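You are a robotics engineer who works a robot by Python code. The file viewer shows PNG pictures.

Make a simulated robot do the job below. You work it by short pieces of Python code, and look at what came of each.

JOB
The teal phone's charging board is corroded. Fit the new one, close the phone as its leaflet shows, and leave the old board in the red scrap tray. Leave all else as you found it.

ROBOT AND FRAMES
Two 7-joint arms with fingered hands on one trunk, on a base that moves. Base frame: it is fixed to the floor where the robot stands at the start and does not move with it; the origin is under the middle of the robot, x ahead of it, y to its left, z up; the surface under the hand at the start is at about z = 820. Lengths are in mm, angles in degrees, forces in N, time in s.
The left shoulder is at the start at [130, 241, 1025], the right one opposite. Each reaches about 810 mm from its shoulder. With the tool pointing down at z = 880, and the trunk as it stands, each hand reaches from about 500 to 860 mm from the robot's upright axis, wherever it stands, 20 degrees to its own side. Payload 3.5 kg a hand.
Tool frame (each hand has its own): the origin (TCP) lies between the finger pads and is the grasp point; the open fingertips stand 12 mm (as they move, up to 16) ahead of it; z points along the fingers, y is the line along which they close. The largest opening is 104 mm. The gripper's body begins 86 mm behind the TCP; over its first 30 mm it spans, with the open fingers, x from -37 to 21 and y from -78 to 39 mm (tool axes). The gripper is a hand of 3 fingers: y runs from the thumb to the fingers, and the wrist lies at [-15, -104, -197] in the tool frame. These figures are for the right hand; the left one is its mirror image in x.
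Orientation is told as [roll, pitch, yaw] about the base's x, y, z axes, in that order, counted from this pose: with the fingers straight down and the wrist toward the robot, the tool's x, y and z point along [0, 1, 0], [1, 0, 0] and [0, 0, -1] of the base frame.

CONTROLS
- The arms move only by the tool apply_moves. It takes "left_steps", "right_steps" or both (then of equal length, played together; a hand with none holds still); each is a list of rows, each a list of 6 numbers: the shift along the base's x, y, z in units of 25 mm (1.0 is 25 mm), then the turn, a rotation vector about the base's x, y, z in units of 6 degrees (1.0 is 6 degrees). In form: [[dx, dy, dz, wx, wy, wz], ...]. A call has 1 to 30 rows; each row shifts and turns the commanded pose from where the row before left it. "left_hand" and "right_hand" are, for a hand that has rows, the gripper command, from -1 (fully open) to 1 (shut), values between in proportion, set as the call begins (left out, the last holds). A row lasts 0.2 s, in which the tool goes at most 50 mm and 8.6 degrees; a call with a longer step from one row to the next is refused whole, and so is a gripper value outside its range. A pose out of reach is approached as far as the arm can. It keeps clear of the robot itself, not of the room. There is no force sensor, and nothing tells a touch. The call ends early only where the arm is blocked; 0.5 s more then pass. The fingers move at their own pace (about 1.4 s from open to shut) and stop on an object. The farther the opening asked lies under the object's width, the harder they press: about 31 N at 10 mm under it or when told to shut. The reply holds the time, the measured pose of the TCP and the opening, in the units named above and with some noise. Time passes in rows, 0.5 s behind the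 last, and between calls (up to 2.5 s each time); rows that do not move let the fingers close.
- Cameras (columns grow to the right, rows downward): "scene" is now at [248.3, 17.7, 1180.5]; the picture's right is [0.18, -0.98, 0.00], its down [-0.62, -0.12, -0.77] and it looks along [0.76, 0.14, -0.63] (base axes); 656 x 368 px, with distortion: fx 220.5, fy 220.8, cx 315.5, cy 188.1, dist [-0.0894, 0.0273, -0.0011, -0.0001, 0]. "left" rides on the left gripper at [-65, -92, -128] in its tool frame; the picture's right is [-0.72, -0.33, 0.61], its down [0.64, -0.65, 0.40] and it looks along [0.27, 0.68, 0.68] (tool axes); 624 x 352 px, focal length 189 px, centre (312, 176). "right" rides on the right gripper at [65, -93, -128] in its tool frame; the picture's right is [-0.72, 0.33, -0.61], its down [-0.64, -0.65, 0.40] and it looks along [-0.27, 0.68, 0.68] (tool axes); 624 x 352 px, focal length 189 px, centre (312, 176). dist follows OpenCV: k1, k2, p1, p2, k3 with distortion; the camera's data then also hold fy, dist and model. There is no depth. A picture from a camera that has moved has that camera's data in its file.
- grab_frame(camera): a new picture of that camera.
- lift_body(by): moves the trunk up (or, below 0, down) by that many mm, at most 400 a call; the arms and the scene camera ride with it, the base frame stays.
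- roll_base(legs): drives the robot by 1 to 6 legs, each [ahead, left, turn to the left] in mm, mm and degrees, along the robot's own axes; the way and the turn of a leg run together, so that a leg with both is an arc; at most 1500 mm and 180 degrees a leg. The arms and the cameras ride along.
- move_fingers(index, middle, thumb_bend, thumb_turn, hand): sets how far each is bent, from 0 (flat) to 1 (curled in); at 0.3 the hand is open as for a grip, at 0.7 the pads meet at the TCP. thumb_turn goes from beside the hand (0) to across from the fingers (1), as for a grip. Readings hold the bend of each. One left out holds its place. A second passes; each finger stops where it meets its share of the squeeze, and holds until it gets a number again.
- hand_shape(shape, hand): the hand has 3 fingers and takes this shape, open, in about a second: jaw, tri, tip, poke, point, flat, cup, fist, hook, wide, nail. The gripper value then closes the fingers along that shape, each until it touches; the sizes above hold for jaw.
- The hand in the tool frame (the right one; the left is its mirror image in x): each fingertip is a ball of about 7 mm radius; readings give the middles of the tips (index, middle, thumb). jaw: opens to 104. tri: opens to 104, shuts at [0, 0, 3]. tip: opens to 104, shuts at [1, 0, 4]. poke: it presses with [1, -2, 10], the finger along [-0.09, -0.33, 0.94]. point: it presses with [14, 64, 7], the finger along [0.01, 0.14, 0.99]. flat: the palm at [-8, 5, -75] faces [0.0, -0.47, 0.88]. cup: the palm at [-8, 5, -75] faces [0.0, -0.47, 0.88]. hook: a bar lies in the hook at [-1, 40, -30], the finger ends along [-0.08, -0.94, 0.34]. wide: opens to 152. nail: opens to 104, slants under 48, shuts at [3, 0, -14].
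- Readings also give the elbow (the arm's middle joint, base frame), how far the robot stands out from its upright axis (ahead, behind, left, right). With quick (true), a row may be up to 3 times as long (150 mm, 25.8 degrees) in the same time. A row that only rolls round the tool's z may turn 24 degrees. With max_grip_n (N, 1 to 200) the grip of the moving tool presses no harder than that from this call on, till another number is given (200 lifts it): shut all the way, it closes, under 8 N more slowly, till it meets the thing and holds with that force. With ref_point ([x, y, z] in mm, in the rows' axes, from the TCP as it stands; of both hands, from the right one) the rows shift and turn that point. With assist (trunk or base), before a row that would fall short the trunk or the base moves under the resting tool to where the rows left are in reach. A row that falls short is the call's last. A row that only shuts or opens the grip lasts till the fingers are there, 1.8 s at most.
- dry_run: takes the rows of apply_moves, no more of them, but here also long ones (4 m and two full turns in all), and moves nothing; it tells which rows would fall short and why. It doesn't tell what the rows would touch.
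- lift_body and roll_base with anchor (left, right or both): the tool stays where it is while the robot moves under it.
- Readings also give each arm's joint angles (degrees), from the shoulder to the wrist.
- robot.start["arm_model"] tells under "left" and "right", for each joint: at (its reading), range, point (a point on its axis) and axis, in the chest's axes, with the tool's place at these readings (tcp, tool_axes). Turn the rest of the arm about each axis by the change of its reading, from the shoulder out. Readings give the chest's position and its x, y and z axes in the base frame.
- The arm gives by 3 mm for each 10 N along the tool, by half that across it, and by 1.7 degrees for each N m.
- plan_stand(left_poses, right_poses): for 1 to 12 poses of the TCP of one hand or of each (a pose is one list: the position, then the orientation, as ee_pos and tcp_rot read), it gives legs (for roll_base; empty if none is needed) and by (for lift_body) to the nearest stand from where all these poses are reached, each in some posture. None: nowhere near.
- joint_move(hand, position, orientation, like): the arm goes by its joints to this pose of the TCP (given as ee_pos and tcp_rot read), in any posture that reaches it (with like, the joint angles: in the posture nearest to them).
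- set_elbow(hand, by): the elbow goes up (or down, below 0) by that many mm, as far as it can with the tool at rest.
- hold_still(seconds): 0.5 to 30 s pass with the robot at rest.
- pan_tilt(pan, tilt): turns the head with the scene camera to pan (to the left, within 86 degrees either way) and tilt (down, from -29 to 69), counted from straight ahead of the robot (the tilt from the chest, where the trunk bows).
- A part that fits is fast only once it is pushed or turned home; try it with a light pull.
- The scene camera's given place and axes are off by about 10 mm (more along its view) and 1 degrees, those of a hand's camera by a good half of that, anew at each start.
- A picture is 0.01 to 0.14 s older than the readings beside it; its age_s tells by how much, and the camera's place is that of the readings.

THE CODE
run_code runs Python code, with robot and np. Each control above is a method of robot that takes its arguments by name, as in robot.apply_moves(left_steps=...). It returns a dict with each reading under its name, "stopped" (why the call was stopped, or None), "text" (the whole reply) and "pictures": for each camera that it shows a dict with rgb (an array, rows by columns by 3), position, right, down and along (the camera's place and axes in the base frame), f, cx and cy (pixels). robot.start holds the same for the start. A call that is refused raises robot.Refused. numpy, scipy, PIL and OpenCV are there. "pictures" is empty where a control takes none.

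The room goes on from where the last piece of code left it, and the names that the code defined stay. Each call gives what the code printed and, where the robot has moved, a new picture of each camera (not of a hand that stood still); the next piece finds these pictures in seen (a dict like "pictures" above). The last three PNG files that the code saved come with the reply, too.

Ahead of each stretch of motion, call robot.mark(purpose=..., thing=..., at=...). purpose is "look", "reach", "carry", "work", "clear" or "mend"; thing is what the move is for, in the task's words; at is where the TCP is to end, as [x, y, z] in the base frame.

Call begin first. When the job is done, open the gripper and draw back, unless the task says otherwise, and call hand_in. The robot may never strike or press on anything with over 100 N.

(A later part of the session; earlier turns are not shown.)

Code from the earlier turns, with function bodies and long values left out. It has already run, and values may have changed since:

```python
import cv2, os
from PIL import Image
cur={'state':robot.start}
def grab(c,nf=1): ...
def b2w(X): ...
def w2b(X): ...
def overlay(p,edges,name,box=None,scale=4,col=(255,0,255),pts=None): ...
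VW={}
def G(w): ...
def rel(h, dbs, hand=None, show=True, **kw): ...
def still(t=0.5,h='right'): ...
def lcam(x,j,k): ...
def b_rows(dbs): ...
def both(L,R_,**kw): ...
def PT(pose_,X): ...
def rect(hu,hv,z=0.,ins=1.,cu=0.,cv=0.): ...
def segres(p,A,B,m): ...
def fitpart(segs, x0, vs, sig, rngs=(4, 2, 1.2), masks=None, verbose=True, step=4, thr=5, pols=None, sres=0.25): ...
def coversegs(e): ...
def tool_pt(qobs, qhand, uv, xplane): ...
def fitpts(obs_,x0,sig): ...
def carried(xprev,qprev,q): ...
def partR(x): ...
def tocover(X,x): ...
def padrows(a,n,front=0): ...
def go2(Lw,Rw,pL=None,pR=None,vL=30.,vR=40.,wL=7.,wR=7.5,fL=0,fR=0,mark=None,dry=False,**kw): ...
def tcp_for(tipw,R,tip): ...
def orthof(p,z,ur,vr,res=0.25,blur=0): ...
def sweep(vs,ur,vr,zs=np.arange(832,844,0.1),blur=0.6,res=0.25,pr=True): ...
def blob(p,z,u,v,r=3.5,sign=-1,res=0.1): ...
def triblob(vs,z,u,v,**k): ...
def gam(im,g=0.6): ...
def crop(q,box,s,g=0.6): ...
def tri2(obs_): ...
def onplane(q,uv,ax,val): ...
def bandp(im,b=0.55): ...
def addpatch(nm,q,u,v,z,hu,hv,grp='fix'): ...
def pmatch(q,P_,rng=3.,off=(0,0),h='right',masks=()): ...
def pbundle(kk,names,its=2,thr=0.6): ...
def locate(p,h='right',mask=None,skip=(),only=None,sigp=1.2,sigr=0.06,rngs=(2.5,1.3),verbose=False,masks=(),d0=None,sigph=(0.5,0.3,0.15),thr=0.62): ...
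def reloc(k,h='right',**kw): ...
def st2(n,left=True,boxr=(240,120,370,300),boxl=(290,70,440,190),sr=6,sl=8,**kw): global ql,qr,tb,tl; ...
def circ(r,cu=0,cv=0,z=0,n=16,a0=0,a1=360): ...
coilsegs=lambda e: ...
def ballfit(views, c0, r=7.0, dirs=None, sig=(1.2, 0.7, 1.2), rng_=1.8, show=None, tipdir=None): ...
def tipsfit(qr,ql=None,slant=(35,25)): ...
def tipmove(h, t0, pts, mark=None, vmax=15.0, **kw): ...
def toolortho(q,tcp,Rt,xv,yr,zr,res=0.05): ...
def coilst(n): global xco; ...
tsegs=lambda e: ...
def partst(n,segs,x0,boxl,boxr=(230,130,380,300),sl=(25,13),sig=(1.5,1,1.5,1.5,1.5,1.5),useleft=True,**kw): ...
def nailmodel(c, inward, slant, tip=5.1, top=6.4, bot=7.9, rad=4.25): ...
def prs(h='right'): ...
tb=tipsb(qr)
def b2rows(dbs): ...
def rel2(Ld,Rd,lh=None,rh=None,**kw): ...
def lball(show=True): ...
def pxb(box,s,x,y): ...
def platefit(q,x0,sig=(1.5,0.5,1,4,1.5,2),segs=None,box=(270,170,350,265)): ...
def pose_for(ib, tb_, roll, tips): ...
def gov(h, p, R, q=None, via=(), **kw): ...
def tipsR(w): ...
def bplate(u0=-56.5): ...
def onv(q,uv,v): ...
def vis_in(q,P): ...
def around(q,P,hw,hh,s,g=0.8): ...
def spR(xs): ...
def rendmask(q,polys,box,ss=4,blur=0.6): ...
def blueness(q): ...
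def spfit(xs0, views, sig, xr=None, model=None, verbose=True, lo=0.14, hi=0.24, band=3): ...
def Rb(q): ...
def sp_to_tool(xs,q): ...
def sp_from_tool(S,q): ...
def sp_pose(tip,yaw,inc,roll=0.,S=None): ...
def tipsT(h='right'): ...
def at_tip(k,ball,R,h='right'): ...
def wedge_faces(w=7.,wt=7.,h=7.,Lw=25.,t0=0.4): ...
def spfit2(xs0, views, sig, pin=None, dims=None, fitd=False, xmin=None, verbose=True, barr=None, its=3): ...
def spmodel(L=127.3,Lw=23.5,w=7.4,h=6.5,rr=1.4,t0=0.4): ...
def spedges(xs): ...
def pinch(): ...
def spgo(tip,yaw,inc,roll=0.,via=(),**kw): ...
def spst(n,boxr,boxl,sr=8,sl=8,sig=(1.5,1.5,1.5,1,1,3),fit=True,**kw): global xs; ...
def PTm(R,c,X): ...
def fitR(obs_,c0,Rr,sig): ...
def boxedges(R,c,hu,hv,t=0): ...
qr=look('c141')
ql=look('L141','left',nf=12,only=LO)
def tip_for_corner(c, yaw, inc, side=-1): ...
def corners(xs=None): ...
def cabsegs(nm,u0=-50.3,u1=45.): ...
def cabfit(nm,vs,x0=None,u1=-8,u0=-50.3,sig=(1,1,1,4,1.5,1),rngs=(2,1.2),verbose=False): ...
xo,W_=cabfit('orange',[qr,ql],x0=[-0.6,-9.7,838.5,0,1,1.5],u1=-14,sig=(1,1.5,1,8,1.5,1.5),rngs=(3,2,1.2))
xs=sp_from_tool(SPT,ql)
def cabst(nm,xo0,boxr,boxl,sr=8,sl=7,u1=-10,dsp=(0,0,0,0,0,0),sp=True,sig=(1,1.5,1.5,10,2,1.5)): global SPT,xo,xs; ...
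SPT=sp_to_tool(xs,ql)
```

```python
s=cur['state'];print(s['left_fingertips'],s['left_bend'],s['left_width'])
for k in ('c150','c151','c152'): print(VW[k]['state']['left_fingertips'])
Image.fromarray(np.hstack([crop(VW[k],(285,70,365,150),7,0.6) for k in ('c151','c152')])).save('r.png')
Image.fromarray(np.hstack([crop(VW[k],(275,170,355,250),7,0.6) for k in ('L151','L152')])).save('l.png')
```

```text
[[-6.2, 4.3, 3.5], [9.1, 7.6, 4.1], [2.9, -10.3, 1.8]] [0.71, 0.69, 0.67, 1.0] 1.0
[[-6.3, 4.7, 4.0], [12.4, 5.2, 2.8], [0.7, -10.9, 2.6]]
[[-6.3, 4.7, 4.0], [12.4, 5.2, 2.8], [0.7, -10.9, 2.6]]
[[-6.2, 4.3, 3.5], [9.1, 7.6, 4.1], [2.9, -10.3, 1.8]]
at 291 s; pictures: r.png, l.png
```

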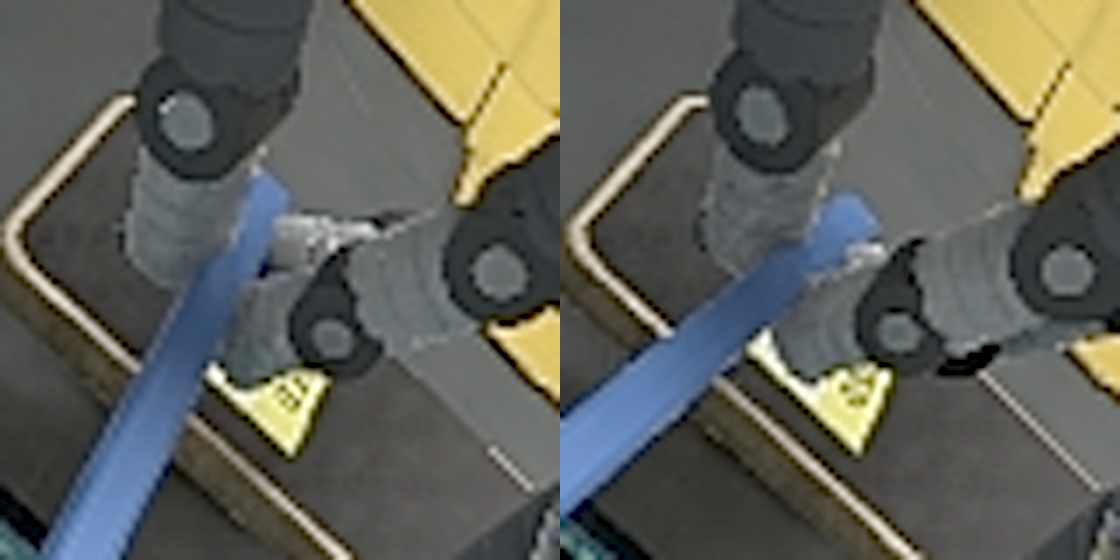

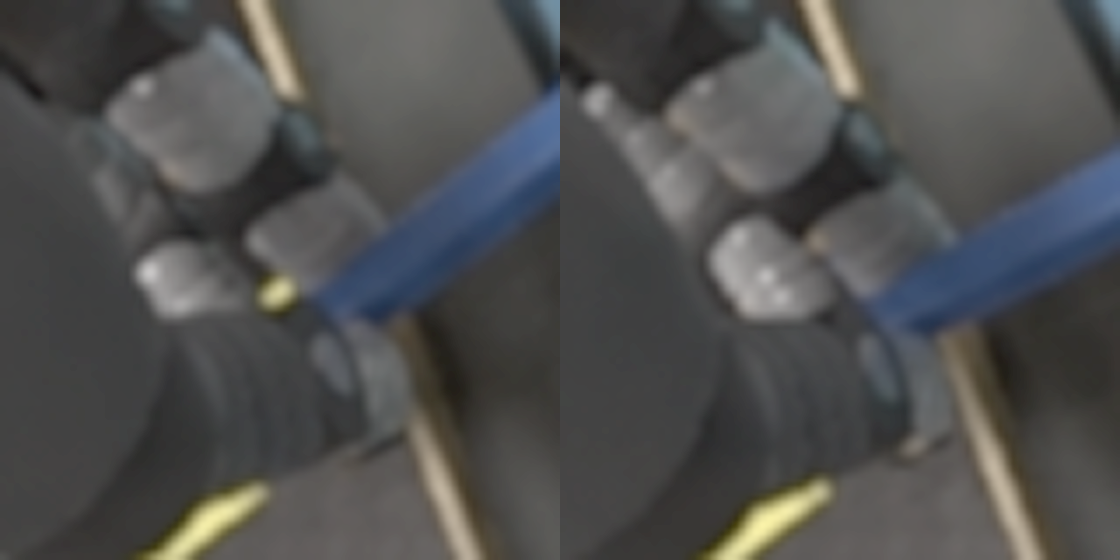

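```python
print([k for k in cur['state'].keys()])
print(cur['state']['text'][:2500])
```

```text
['stopped', 'text', 'time_s', 'left_ee_pos', 'left_tcp_rot', 'left_width', 'left_shape', 'left_bend', 'left_fingertips', 'left_joint angles', 'left_elbow', 'right_ee_pos', 'right_tcp_rot', 'right_width', 'right_shape', 'right_bend', 'right_fingertips', 'right_joint angles', 'right_elbow', 'trunk travel left (down, up)', 'robot x, y, heading', 'stands out', 'chest position', 'chest axes', 'head pan, tilt', 'pictures', 'arm_model', "right joints allow a turn about the tool's z of", "left joints allow a turn about the tool's z of"]
time_s: 291.1
left_ee_pos: [575.4, 239.5, 861.4]
left_tcp_rot: [4.3, -3.5, 25.0]
left_width: 1.0
left_shape: jaw
left_bend: [0.71, 0.69, 0.67, 1.0]
left_fingertips: [[-6.2, 4.3, 3.5], [9.1, 7.6, 4.1], [2.9, -10.3, 1.8]]
left_joint angles: [120.4, 22.5, -95.6, 126.4, 62.3, -100.8, 108.4]
left_elbow: [423.0, 464.5, 1083.9]
right_ee_pos: [651.3, 157.5, 832.7]
right_tcp_rot: [0.1, 0.0, 109.1]
right_width: 5.1
right_shape: nail
right_bend: [0.75, 0.98, 0.5, 1.0]
right_fingertips: [[4.1, 8.7, -13.3], [-9.4, -3.9, -53.8], [2.9, -11.8, -14.5]]
right_joint angles: [109.8, 29.9, -91.3, 91.3, 112.9, -58.5, -37.0]
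right_elbow: [613.7, -201.5, 1032.5]
trunk travel left (down, up): [-125.0, 629.0]
robot x, y, heading: [122.8, 30.0, 16.9]
stands out: [616.0, 240.0, 389.0, 429.0]
chest position: [228.5, 61.0, 1030.3]
chest axes: [[0.9095, 0.2777, -0.3094], [-0.2921, 0.9564, -0.0002], [0.2959, 0.0906, 0.9509]]
head pan, tilt: [10.5, 39.3]
at 291 s; pictures: none, as the robot has not moved
```

```python
robot.mark(purpose='clear',thing='spudger',at=[float(v) for v in b2w(w2b(ql['tcp'])+[0,12,3])])
rel('left',[(0,2,1),(0,5,1),(0,5,1)],hand=1,max_grip_n=200)
st2(153)
prs('left');prs('right')
xs=sp_from_tool(SPT,ql)
Image.fromarray(gam(overlay(qr,spedges(xs),None,(225,60,375,260),5),0.8)).save('r.png')
Image.fromarray(gam(overlay(ql,spedges(xs),None,(280,50,480,250),5),0.8)).save('l.png')
```

```text
t 292.2 stop None [-47.65 102.55 865.3 ] [4.3, -3.5, 25.0] w 0.3 [[-6.1, 3.8, 4.1], [9.3, 5.9, 3.8], [1.3, -10.8, 3.6]]
   lines 171 patches ['scrNL', 'scrNR', 'tph_nr', 'binp'] ph [-0.26 -0.05 -0.09] sd [0.12 0.11 0.12]
look c153 tcp(b) [ -3.97 -11.49 833.34] rpy [ 0.08 -0.05 89.87] | cam [ -3.35 -11.54 832.54] | read [ -2.83 -12.36 832.8 ] d [-0.63 -0.22  0.75  0.03  0.   -0.02]
R tips [[-8.0, -2.8, 846.7], [-6.9, -23.3, 847.8]] w 5.0 [0.75, 0.98, 0.5, 1.0]
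   lines 118 patches ['scrNL', 'scrNR', 'tph_nr', 'binp'] ph [ 0.11 -0.15  0.01] sd [0.15 0.19 0.14]
look L153 tcp(b) [-48.59 103.3  866.21] rpy [ 4.39 -3.39  5.88] | cam [-47.94 102.88 865.41] | read [-47.65 102.55 865.3 ] d [-0.87  0.23  0.79  0.   -0.01 -0.05]
L tip [-44.   98.  861.9] [-6.1, 3.8, 4.1]
t 292.2 [-47.65 102.55 865.3 ] [4.3, -3.5, 25.0] w 0.3 [[-6.1, 3.8, 4.1], [9.3, 5.9, 3.8], [1.3, -10.8, 3.6]] [0.71, 0.7, 0.67, 1.0]
t 292.2 [ -2.83 -12.36 832.8 ] [0.1, 0.0, 109.1] w 5.0 [[4.1, 8.7, -13.3], [-9.4, -3.9, -53.8], [2.9, -11.8, -14.5]] [0.75, 0.98, 0.5, 1.0]
at 292 s; pictures: scene, left, r.png, l.png
```

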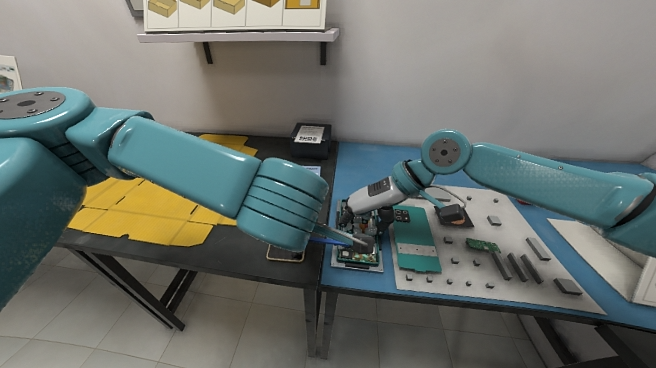

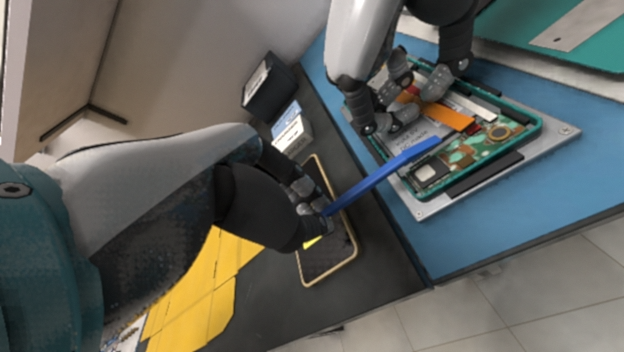

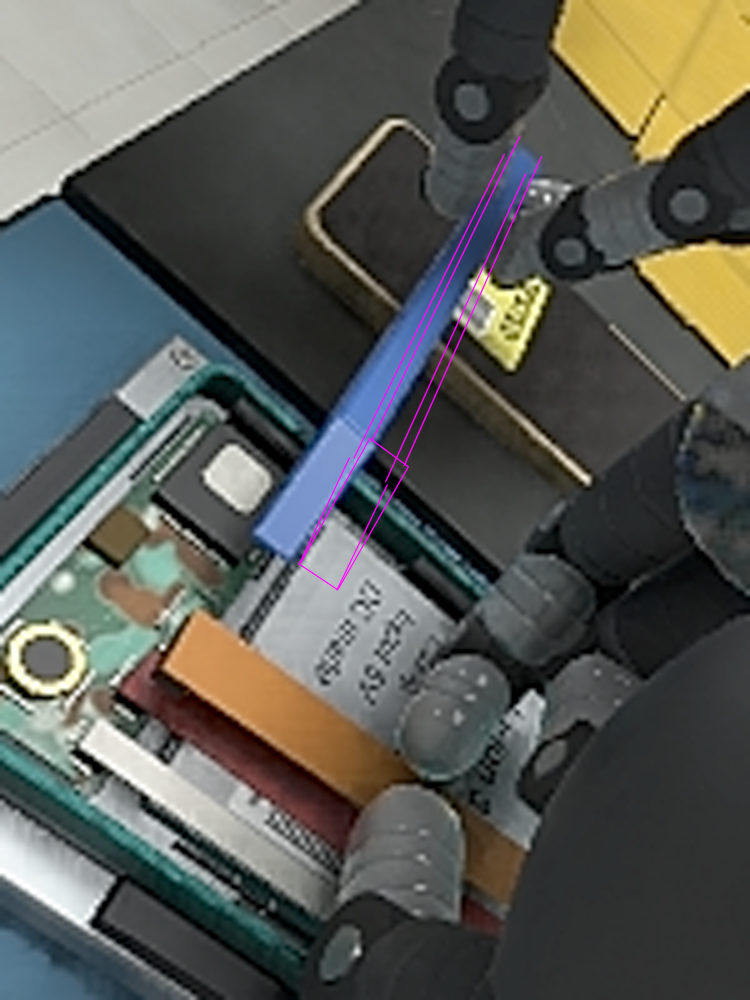

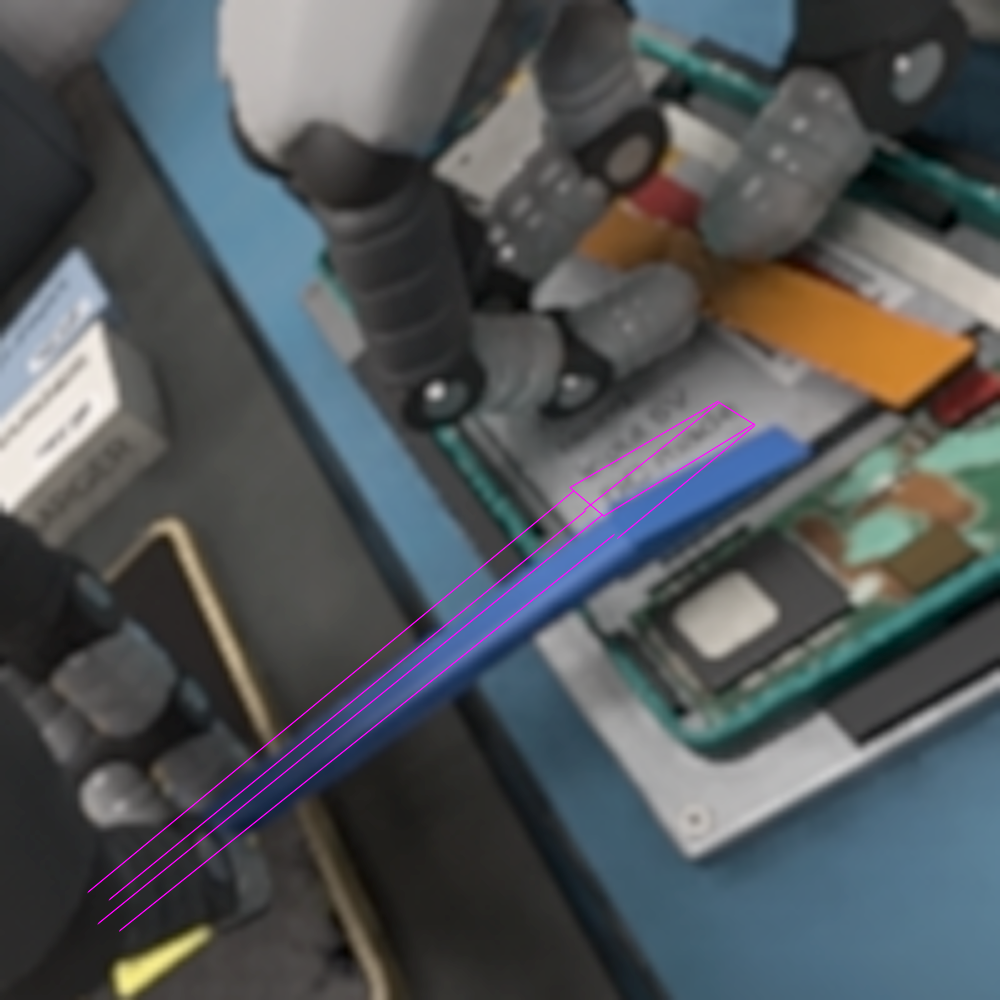

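```python
robot.mark(purpose='carry',thing='orange cable',at=[float(v) for v in b2w(w2b(qr['tcp'])+[-4,0,18])])
rel('right',[(-0.3,0,1.5),(-0.8,0,2),(-1.5,0,3),(-1,0,6),(0,0,5)])
st2(154,boxr=(225,130,385,310),boxl=(340,30,490,170),sr=6,sl=7)
```

```text
t 293.6 stop None [ -6.87 -11.48 851.1 ] [0.1, 0.0, 109.1] w 3.7 [[4.1, 8.5, -14.1], [-9.5, -4.5, -47.9], [3.2, -10.3, -14.8]]
   lines 168 patches ['scrNL', 'scrNR', 'tph_nr', 'binp'] ph [-0.17  0.08 -0.06] sd [0.15 0.13 0.14]
look c154 tcp(b) [ -7.17 -11.6  850.17] rpy [ 0.18 -0.05 89.93] | cam [ -6.89 -11.89 851.53] | read [ -6.87 -11.48 851.1 ] d [-0.49  0.15 -1.41  0.03 -0.01 -0.06]
R tips [[-11.2, -3.1, 864.3], [-10.3, -21.9, 865.0]] w 3.7 [0.75, 0.94, 0.5, 1.0]
   lines 123 patches ['scrNL', 'scrNR', 'tph_nr', 'bmod', 'binp'] ph [ 0.23 -0.3   0.03] sd [0.15 0.19 0.14]
look L154 tcp(b) [-48.8  103.23 865.88] rpy [ 4.42 -3.38  5.9 ] | cam [-48.08 102.68 865.23] | read [-47.81 102.39 865.1 ] d [-0.95  0.33  0.64 -0.   -0.01 -0.03]
L tip [-44.2  97.9 861.6] [-6.1, 3.8, 4.1]
at 294 s; pictures: scene, right, r.png, l.png
```

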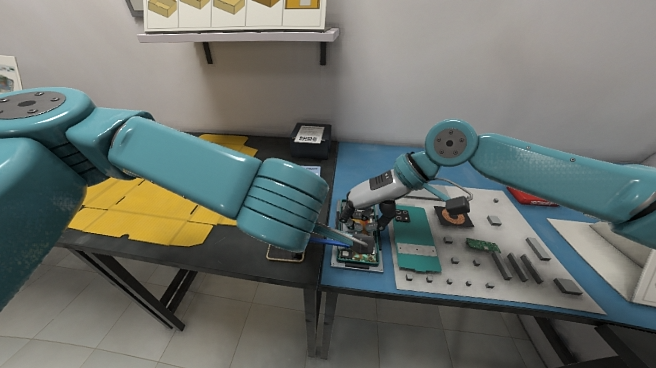

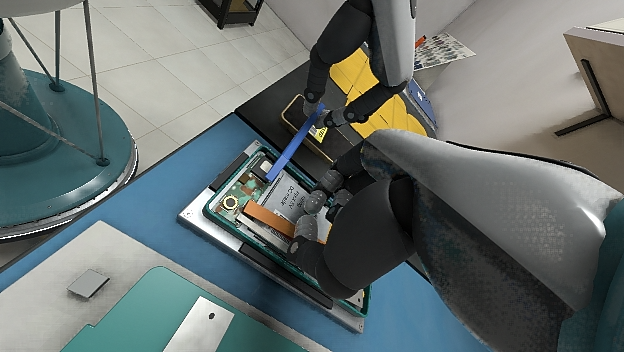

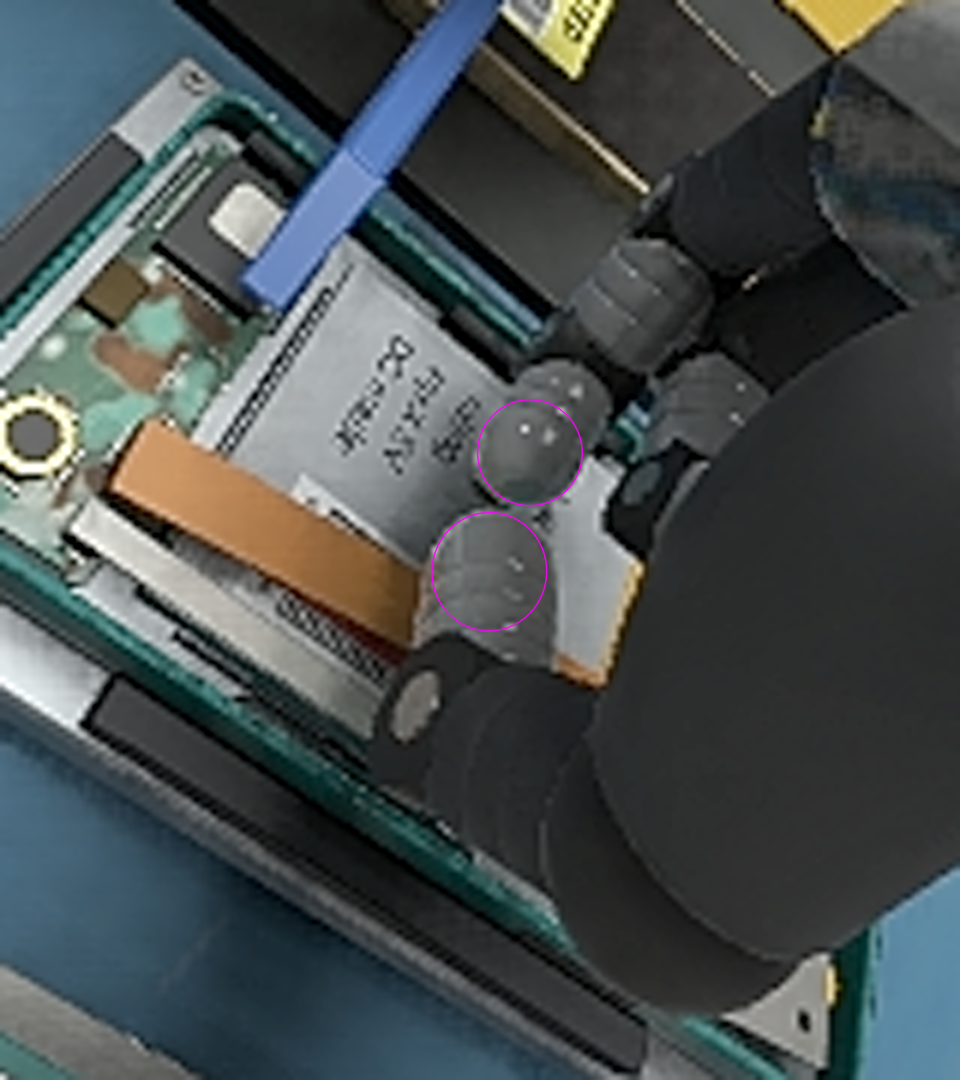

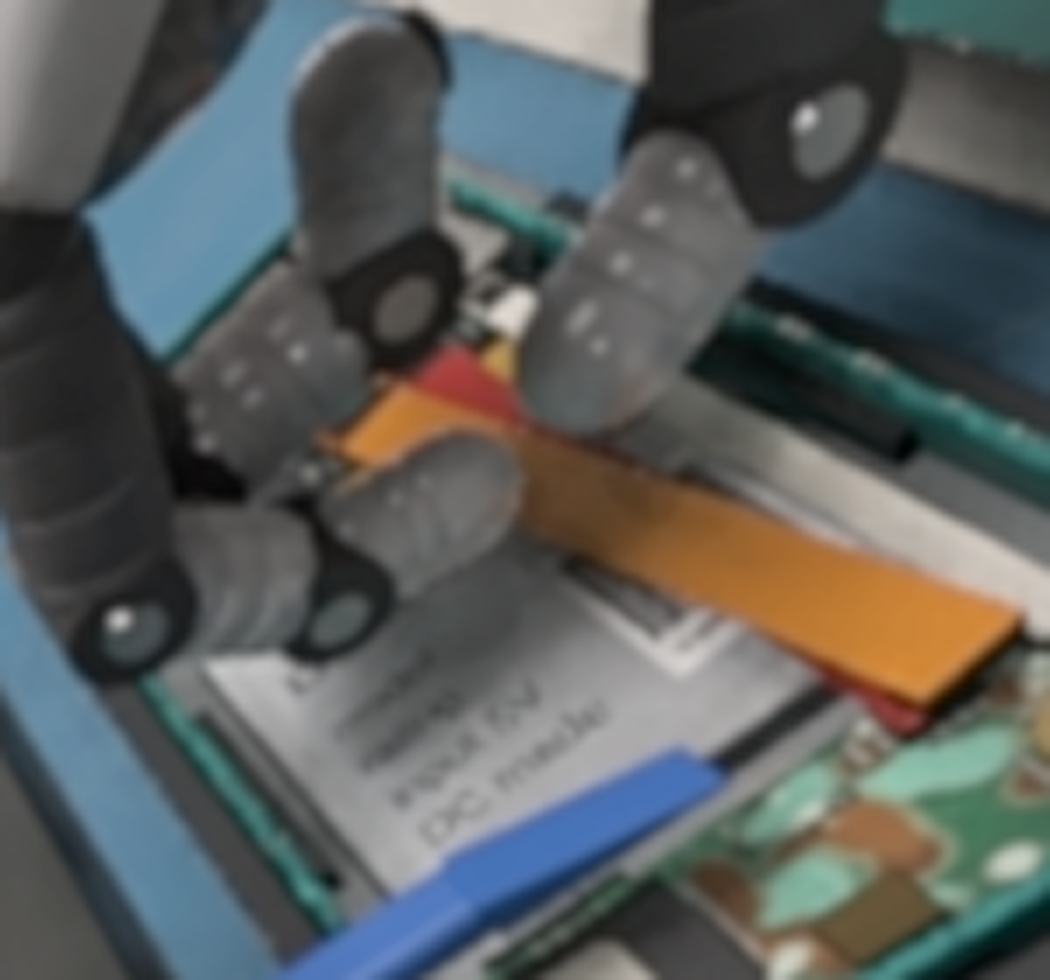

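```python
def tippx():
    p=grab('left',4);b=blueness(p);m=(b>0.2).astype(np.uint8);m[:,:330]=0;m[:100]=0;m[230:]=0;m[:,480:]=0
    nn,lab,st_,_=cv2.connectedComponentsWithStats(m);k=1+st_[1:,4].argmax();yy,xx=np.nonzero(lab==k);d=xx*0.83-yy*0.56;s_=d>d.max()-4
    return round(xx[s_].mean(),1),round(yy[s_].mean(),1)
print(tippx(),cur['state']['left_fingertips'])
still(1.0);print(tippx(),cur['state']['left_fingertips'])
still(1.0);print(tippx(),cur['state']['left_fingertips'])
```

```text
(np.float64(439.9), np.float64(140.1)) [[-6.1, 3.8, 4.1], [8.6, 5.7, 3.6], [1.3, -10.8, 3.6]]
t 294.6 [ -6.81 -11.6  851.1 ] [0.1, 0.0, 109.1] w 3.7 [[4.1, 8.5, -14.1], [-8.6, -4.2, -46.9], [3.2, -10.3, -14.8]] [0.75, 0.93, 0.5, 1.0]
(np.float64(433.0), np.float64(137.6)) [[-5.8, 4.2, 3.7], [8.6, 5.7, 3.6], [0.5, -11.7, 3.3]]
t 295.6 [ -6.81 -11.6  851.1 ] [0.1, 0.0, 109.1] w 3.7 [[4.1, 8.5, -14.1], [-8.6, -4.2, -46.9], [3.2, -10.3, -14.8]] [0.75, 0.93, 0.5, 1.0]
(np.float64(433.0), np.float64(137.6)) [[-5.8, 4.2, 3.7], [8.6, 5.7, 3.6], [0.5, -11.7, 3.3]]
at 296 s; pictures: scene
```

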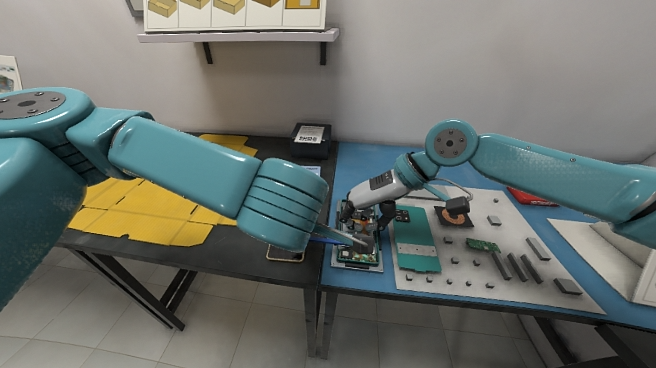

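```python
robot.mark(purpose='mend',thing='orange cable',at=[float(v) for v in b2w(np.array([-22,-17,845.]))])
rel('right',[(-3,-1.5,0),(-6,-2.5,-1),(-6,-2,-2),(-3,0,-2)],hand=G(23),max_grip_n=5);print(tippx(),cur['state']['left_fingertips'])
st2(155)
xo,W_=cabfit('orange',[qr,ql],x0=[-1,-14.5,839.7,0,2.3,7.5],u1=20,sig=(1,2,1.5,10,2,2),rngs=(4,2,1.2))
Image.fromarray(gam(overlay(qr,W_,None,(245,150,385,290),7),0.8)).save('r.png');Image.fromarray(gam(overlay(ql,W_,None,(350,40,500,170),7),0.8)).save('l.png')
```

```text
t 296.8 stop None [-23.53 -19.75 843.2 ] [0.1, 0.0, 109.1] w 23.0 [[2.1, 19.0, -14.4], [-8.6, -4.2, -46.9], [2.4, -20.8, -14.7]]
(np.float64(429.5), np.float64(133.9)) [[-5.8, 4.2, 3.7], [8.4, 5.8, 3.9], [-0.8, -11.3, 3.1]]
   lines 172 patches ['scrNL', 'scrNR', 'tph_nr'] ph [0.05 0.35 0.  ] sd [0.15 0.12 0.19]
look c155 tcp(b) [-25.32 -18.52 844.75] rpy [ 0.12  0.07 89.92] | cam [-24.13 -18.45 844.67] | read [-23.53 -19.75 843.2 ] d [-1.08 -0.44  0.09 -0.01  0.02 -0.02]
R tips [[-27.4, 0.5, 859.1], [-27.7, -39.3, 859.5]] w 23.0 [0.72, 0.93, 0.5, 1.0]
   lines 117 patches ['scrNL', 'scrNR', 'tph_nr'] ph [0.05 0.35 0.  ] sd [0.16 0.2  0.14]
look L155 tcp(b) [-49.01 103.19 865.75] rpy [ 4.43 -3.35  5.89] | cam [-48.21 102.68 864.89] | read [-47.94 102.33 864.8 ] d [-1.    0.23  0.84  0.01  0.01 -0.05]
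L tip [-44.   98.2 861.9] [-5.8, 4.2, 3.7]
orange [ -2.16 -15.78 836.49   8.33   0.23   7.65] near [-52.01 -22.47 836.69] far [ 47.69  -9.08 836.28]
at 297 s; pictures: scene, right, r.png, l.png
```

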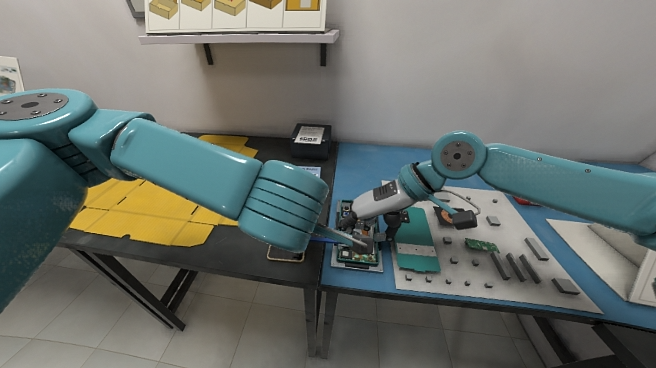

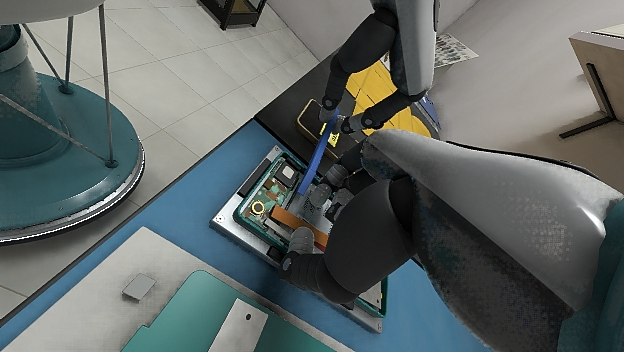

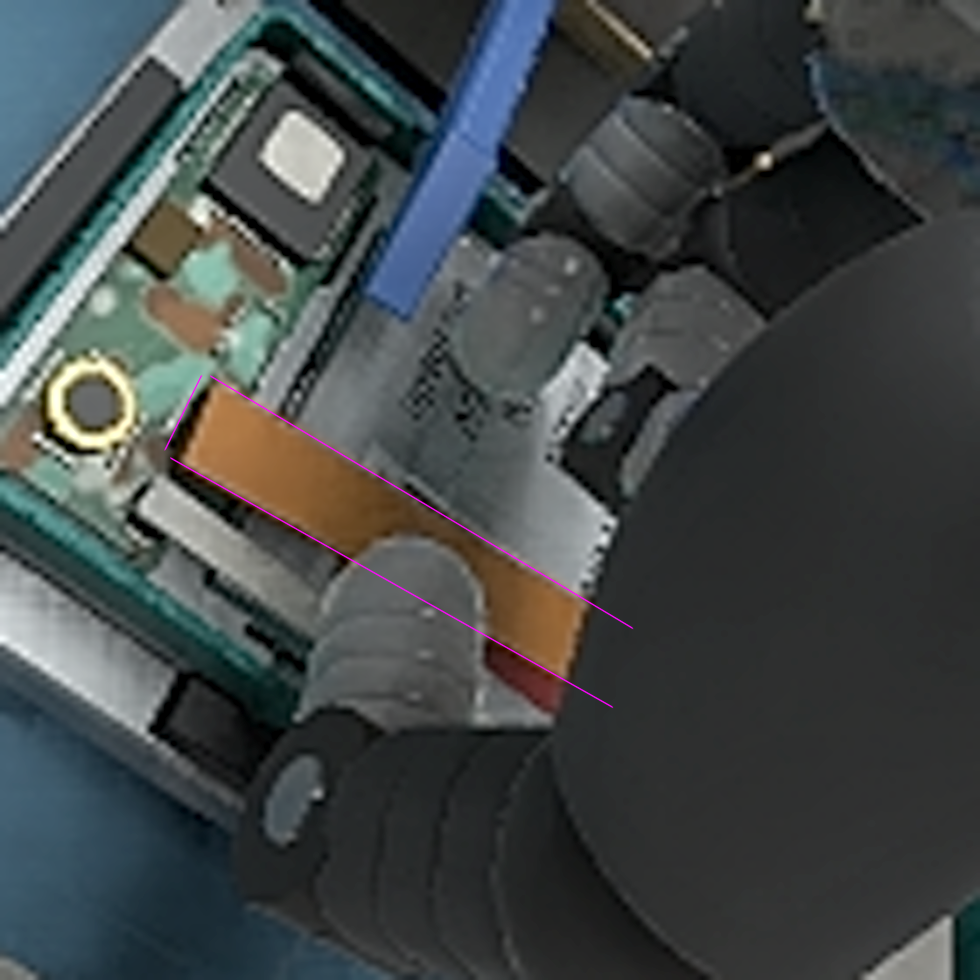

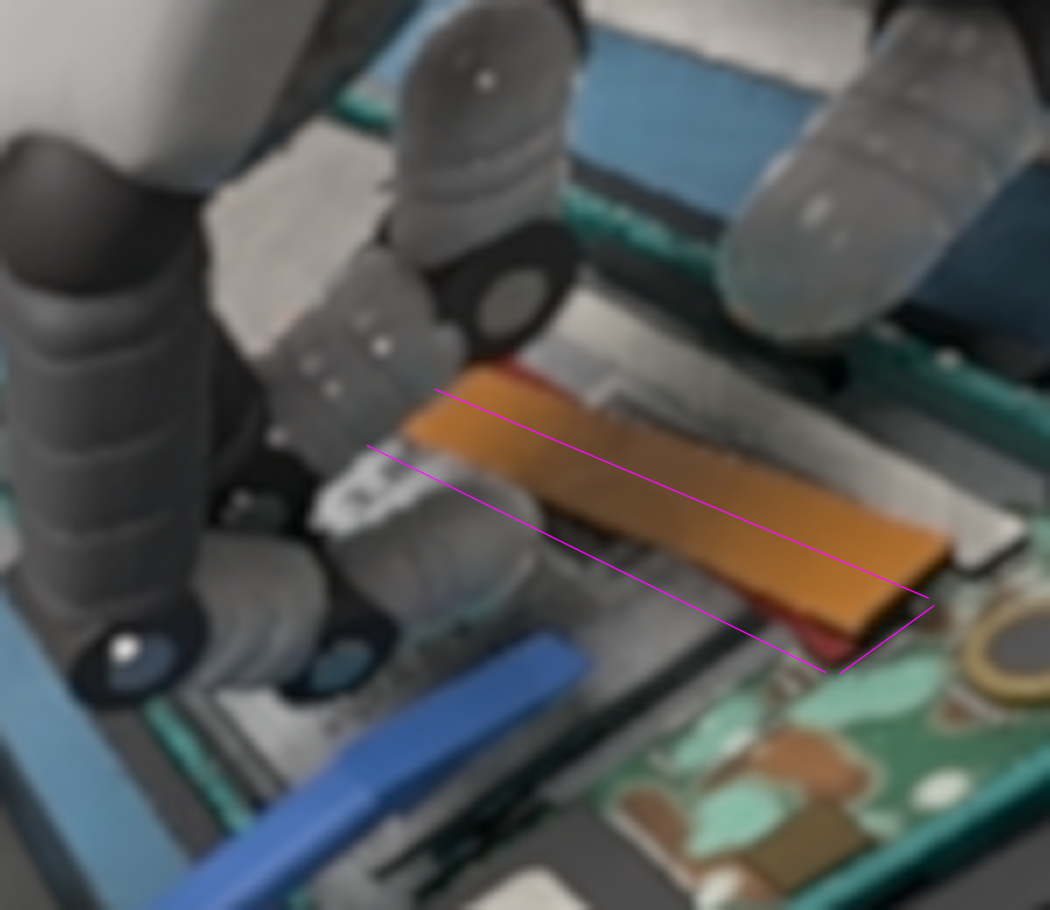

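```python
br_,bl_=(245,150),(350,40)
A_=tri2([(qr,pxb(br_,7,215,383)),(ql,pxb(bl_,7,848,628))]);B_=tri2([(qr,pxb(br_,7,183,462)),(ql,pxb(bl_,7,948,540))]);print(A_,B_)
m_=(A_[0]+B_[0])/2;far=np.array([49.5,-8.2,837.8]);d=far-m_;d/=np.linalg.norm(d)
xo0=np.r_[m_+d*50.3,0,-np.degrees(np.arcsin(d[2])),np.degrees(np.arctan2(d[1],d[0]))];print(xo0)
xo,W_=cabfit('orange',[qr,ql],x0=xo0,u1=12,sig=(0.5,0.7,0.6,8,0.7,0.8),rngs=(1.5,1.2))
xs=spfit2(sp_from_tool(SPT,ql)+[2,0,0,1,0,0],[qr,ql],(3,2,3,3,3,8),pin=(107.5,pinch(),np.array([1.5,3,1.5])))
Image.fromarray(gam(overlay(qr,W_+spedges(xs),None,(245,150,385,290),7),0.8)).save('r.png');Image.fromarray(gam(overlay(ql,W_+spedges(xs),None,(350,40,500,170),7),0.8)).save('l.png')
```

```text
(array([-51.74, -19.97, 841.66]), [0.05, 0.05]) (array([-50.25, -30.33, 841.98]), [0.1, 0.1])
[ -1.43 -16.79 839.84   0.     2.26   9.58]
orange [ -1.67 -17.92 840.4   -0.6    1.77   8.49] near [-51.39 -25.34 841.95] far [ 48.06 -10.5  838.84]
spudger [-42.2   -1.42 853.22  95.57   2.62  24.71] sd [0.08 0.08 0.13 0.15 0.25 0.55] cost 330
at 297 s; pictures: r.png, l.png
```

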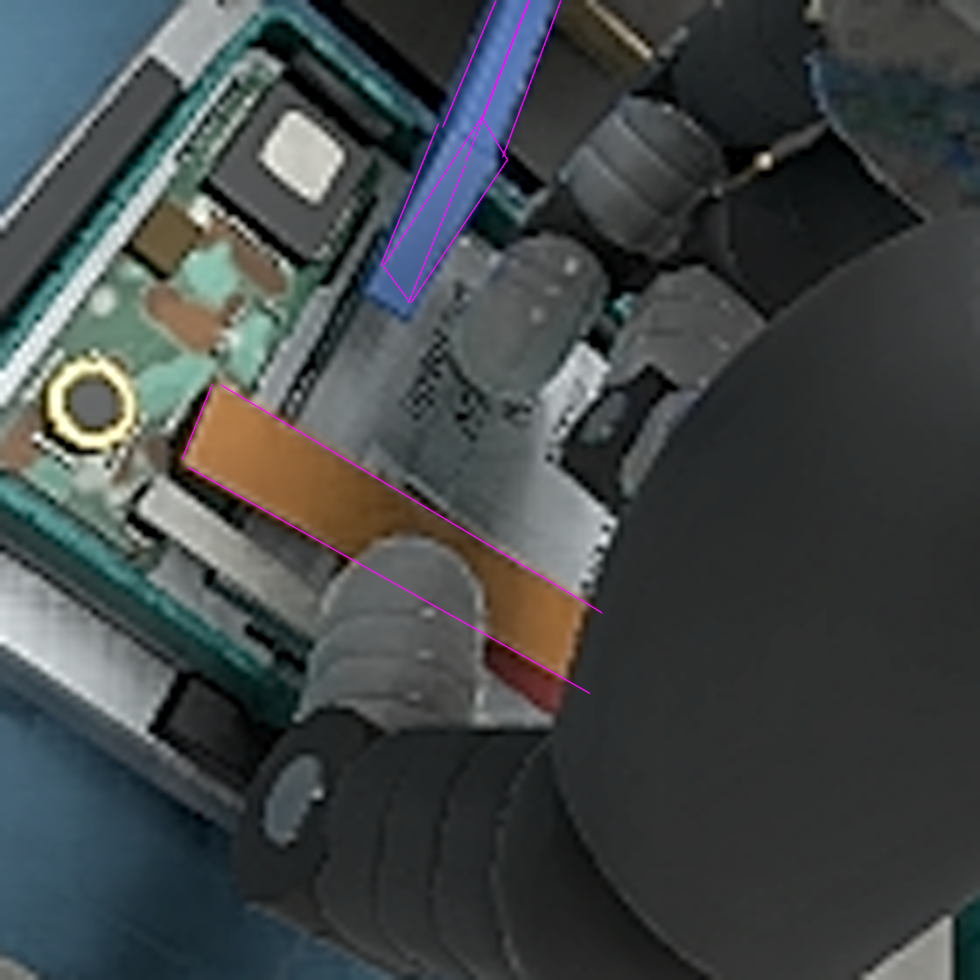

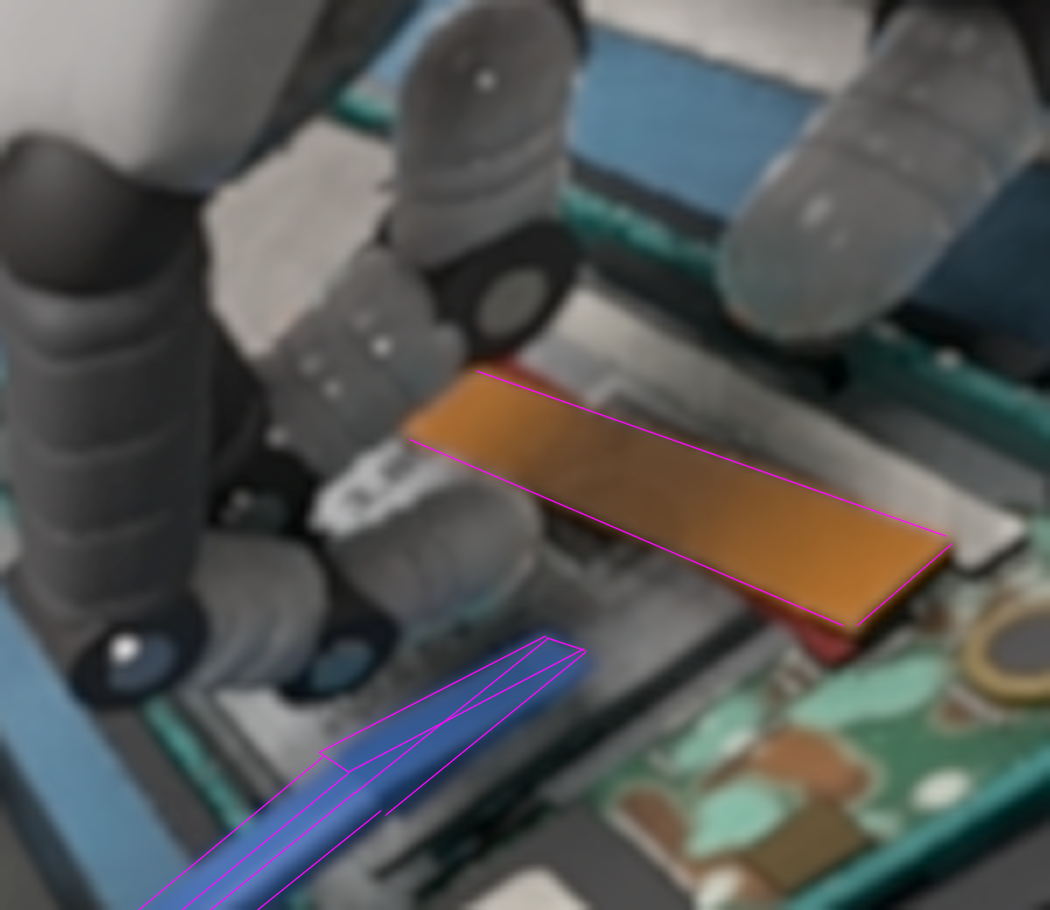

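```python
import inspect
from PIL import Image
Image.fromarray(crop(VW['c155'],(160,60,480,330),4,0.8)).save('r.png')
Image.fromarray(crop(VW['L155'],(200,20,520,260),4,0.8)).save('l.png')
p=grab('scene',4)
Image.fromarray(crop(p,(150,40,500,260),4,0.8)).save('s.png')
```

```text
at 297 s; pictures: r.png, l.png, s.png
```

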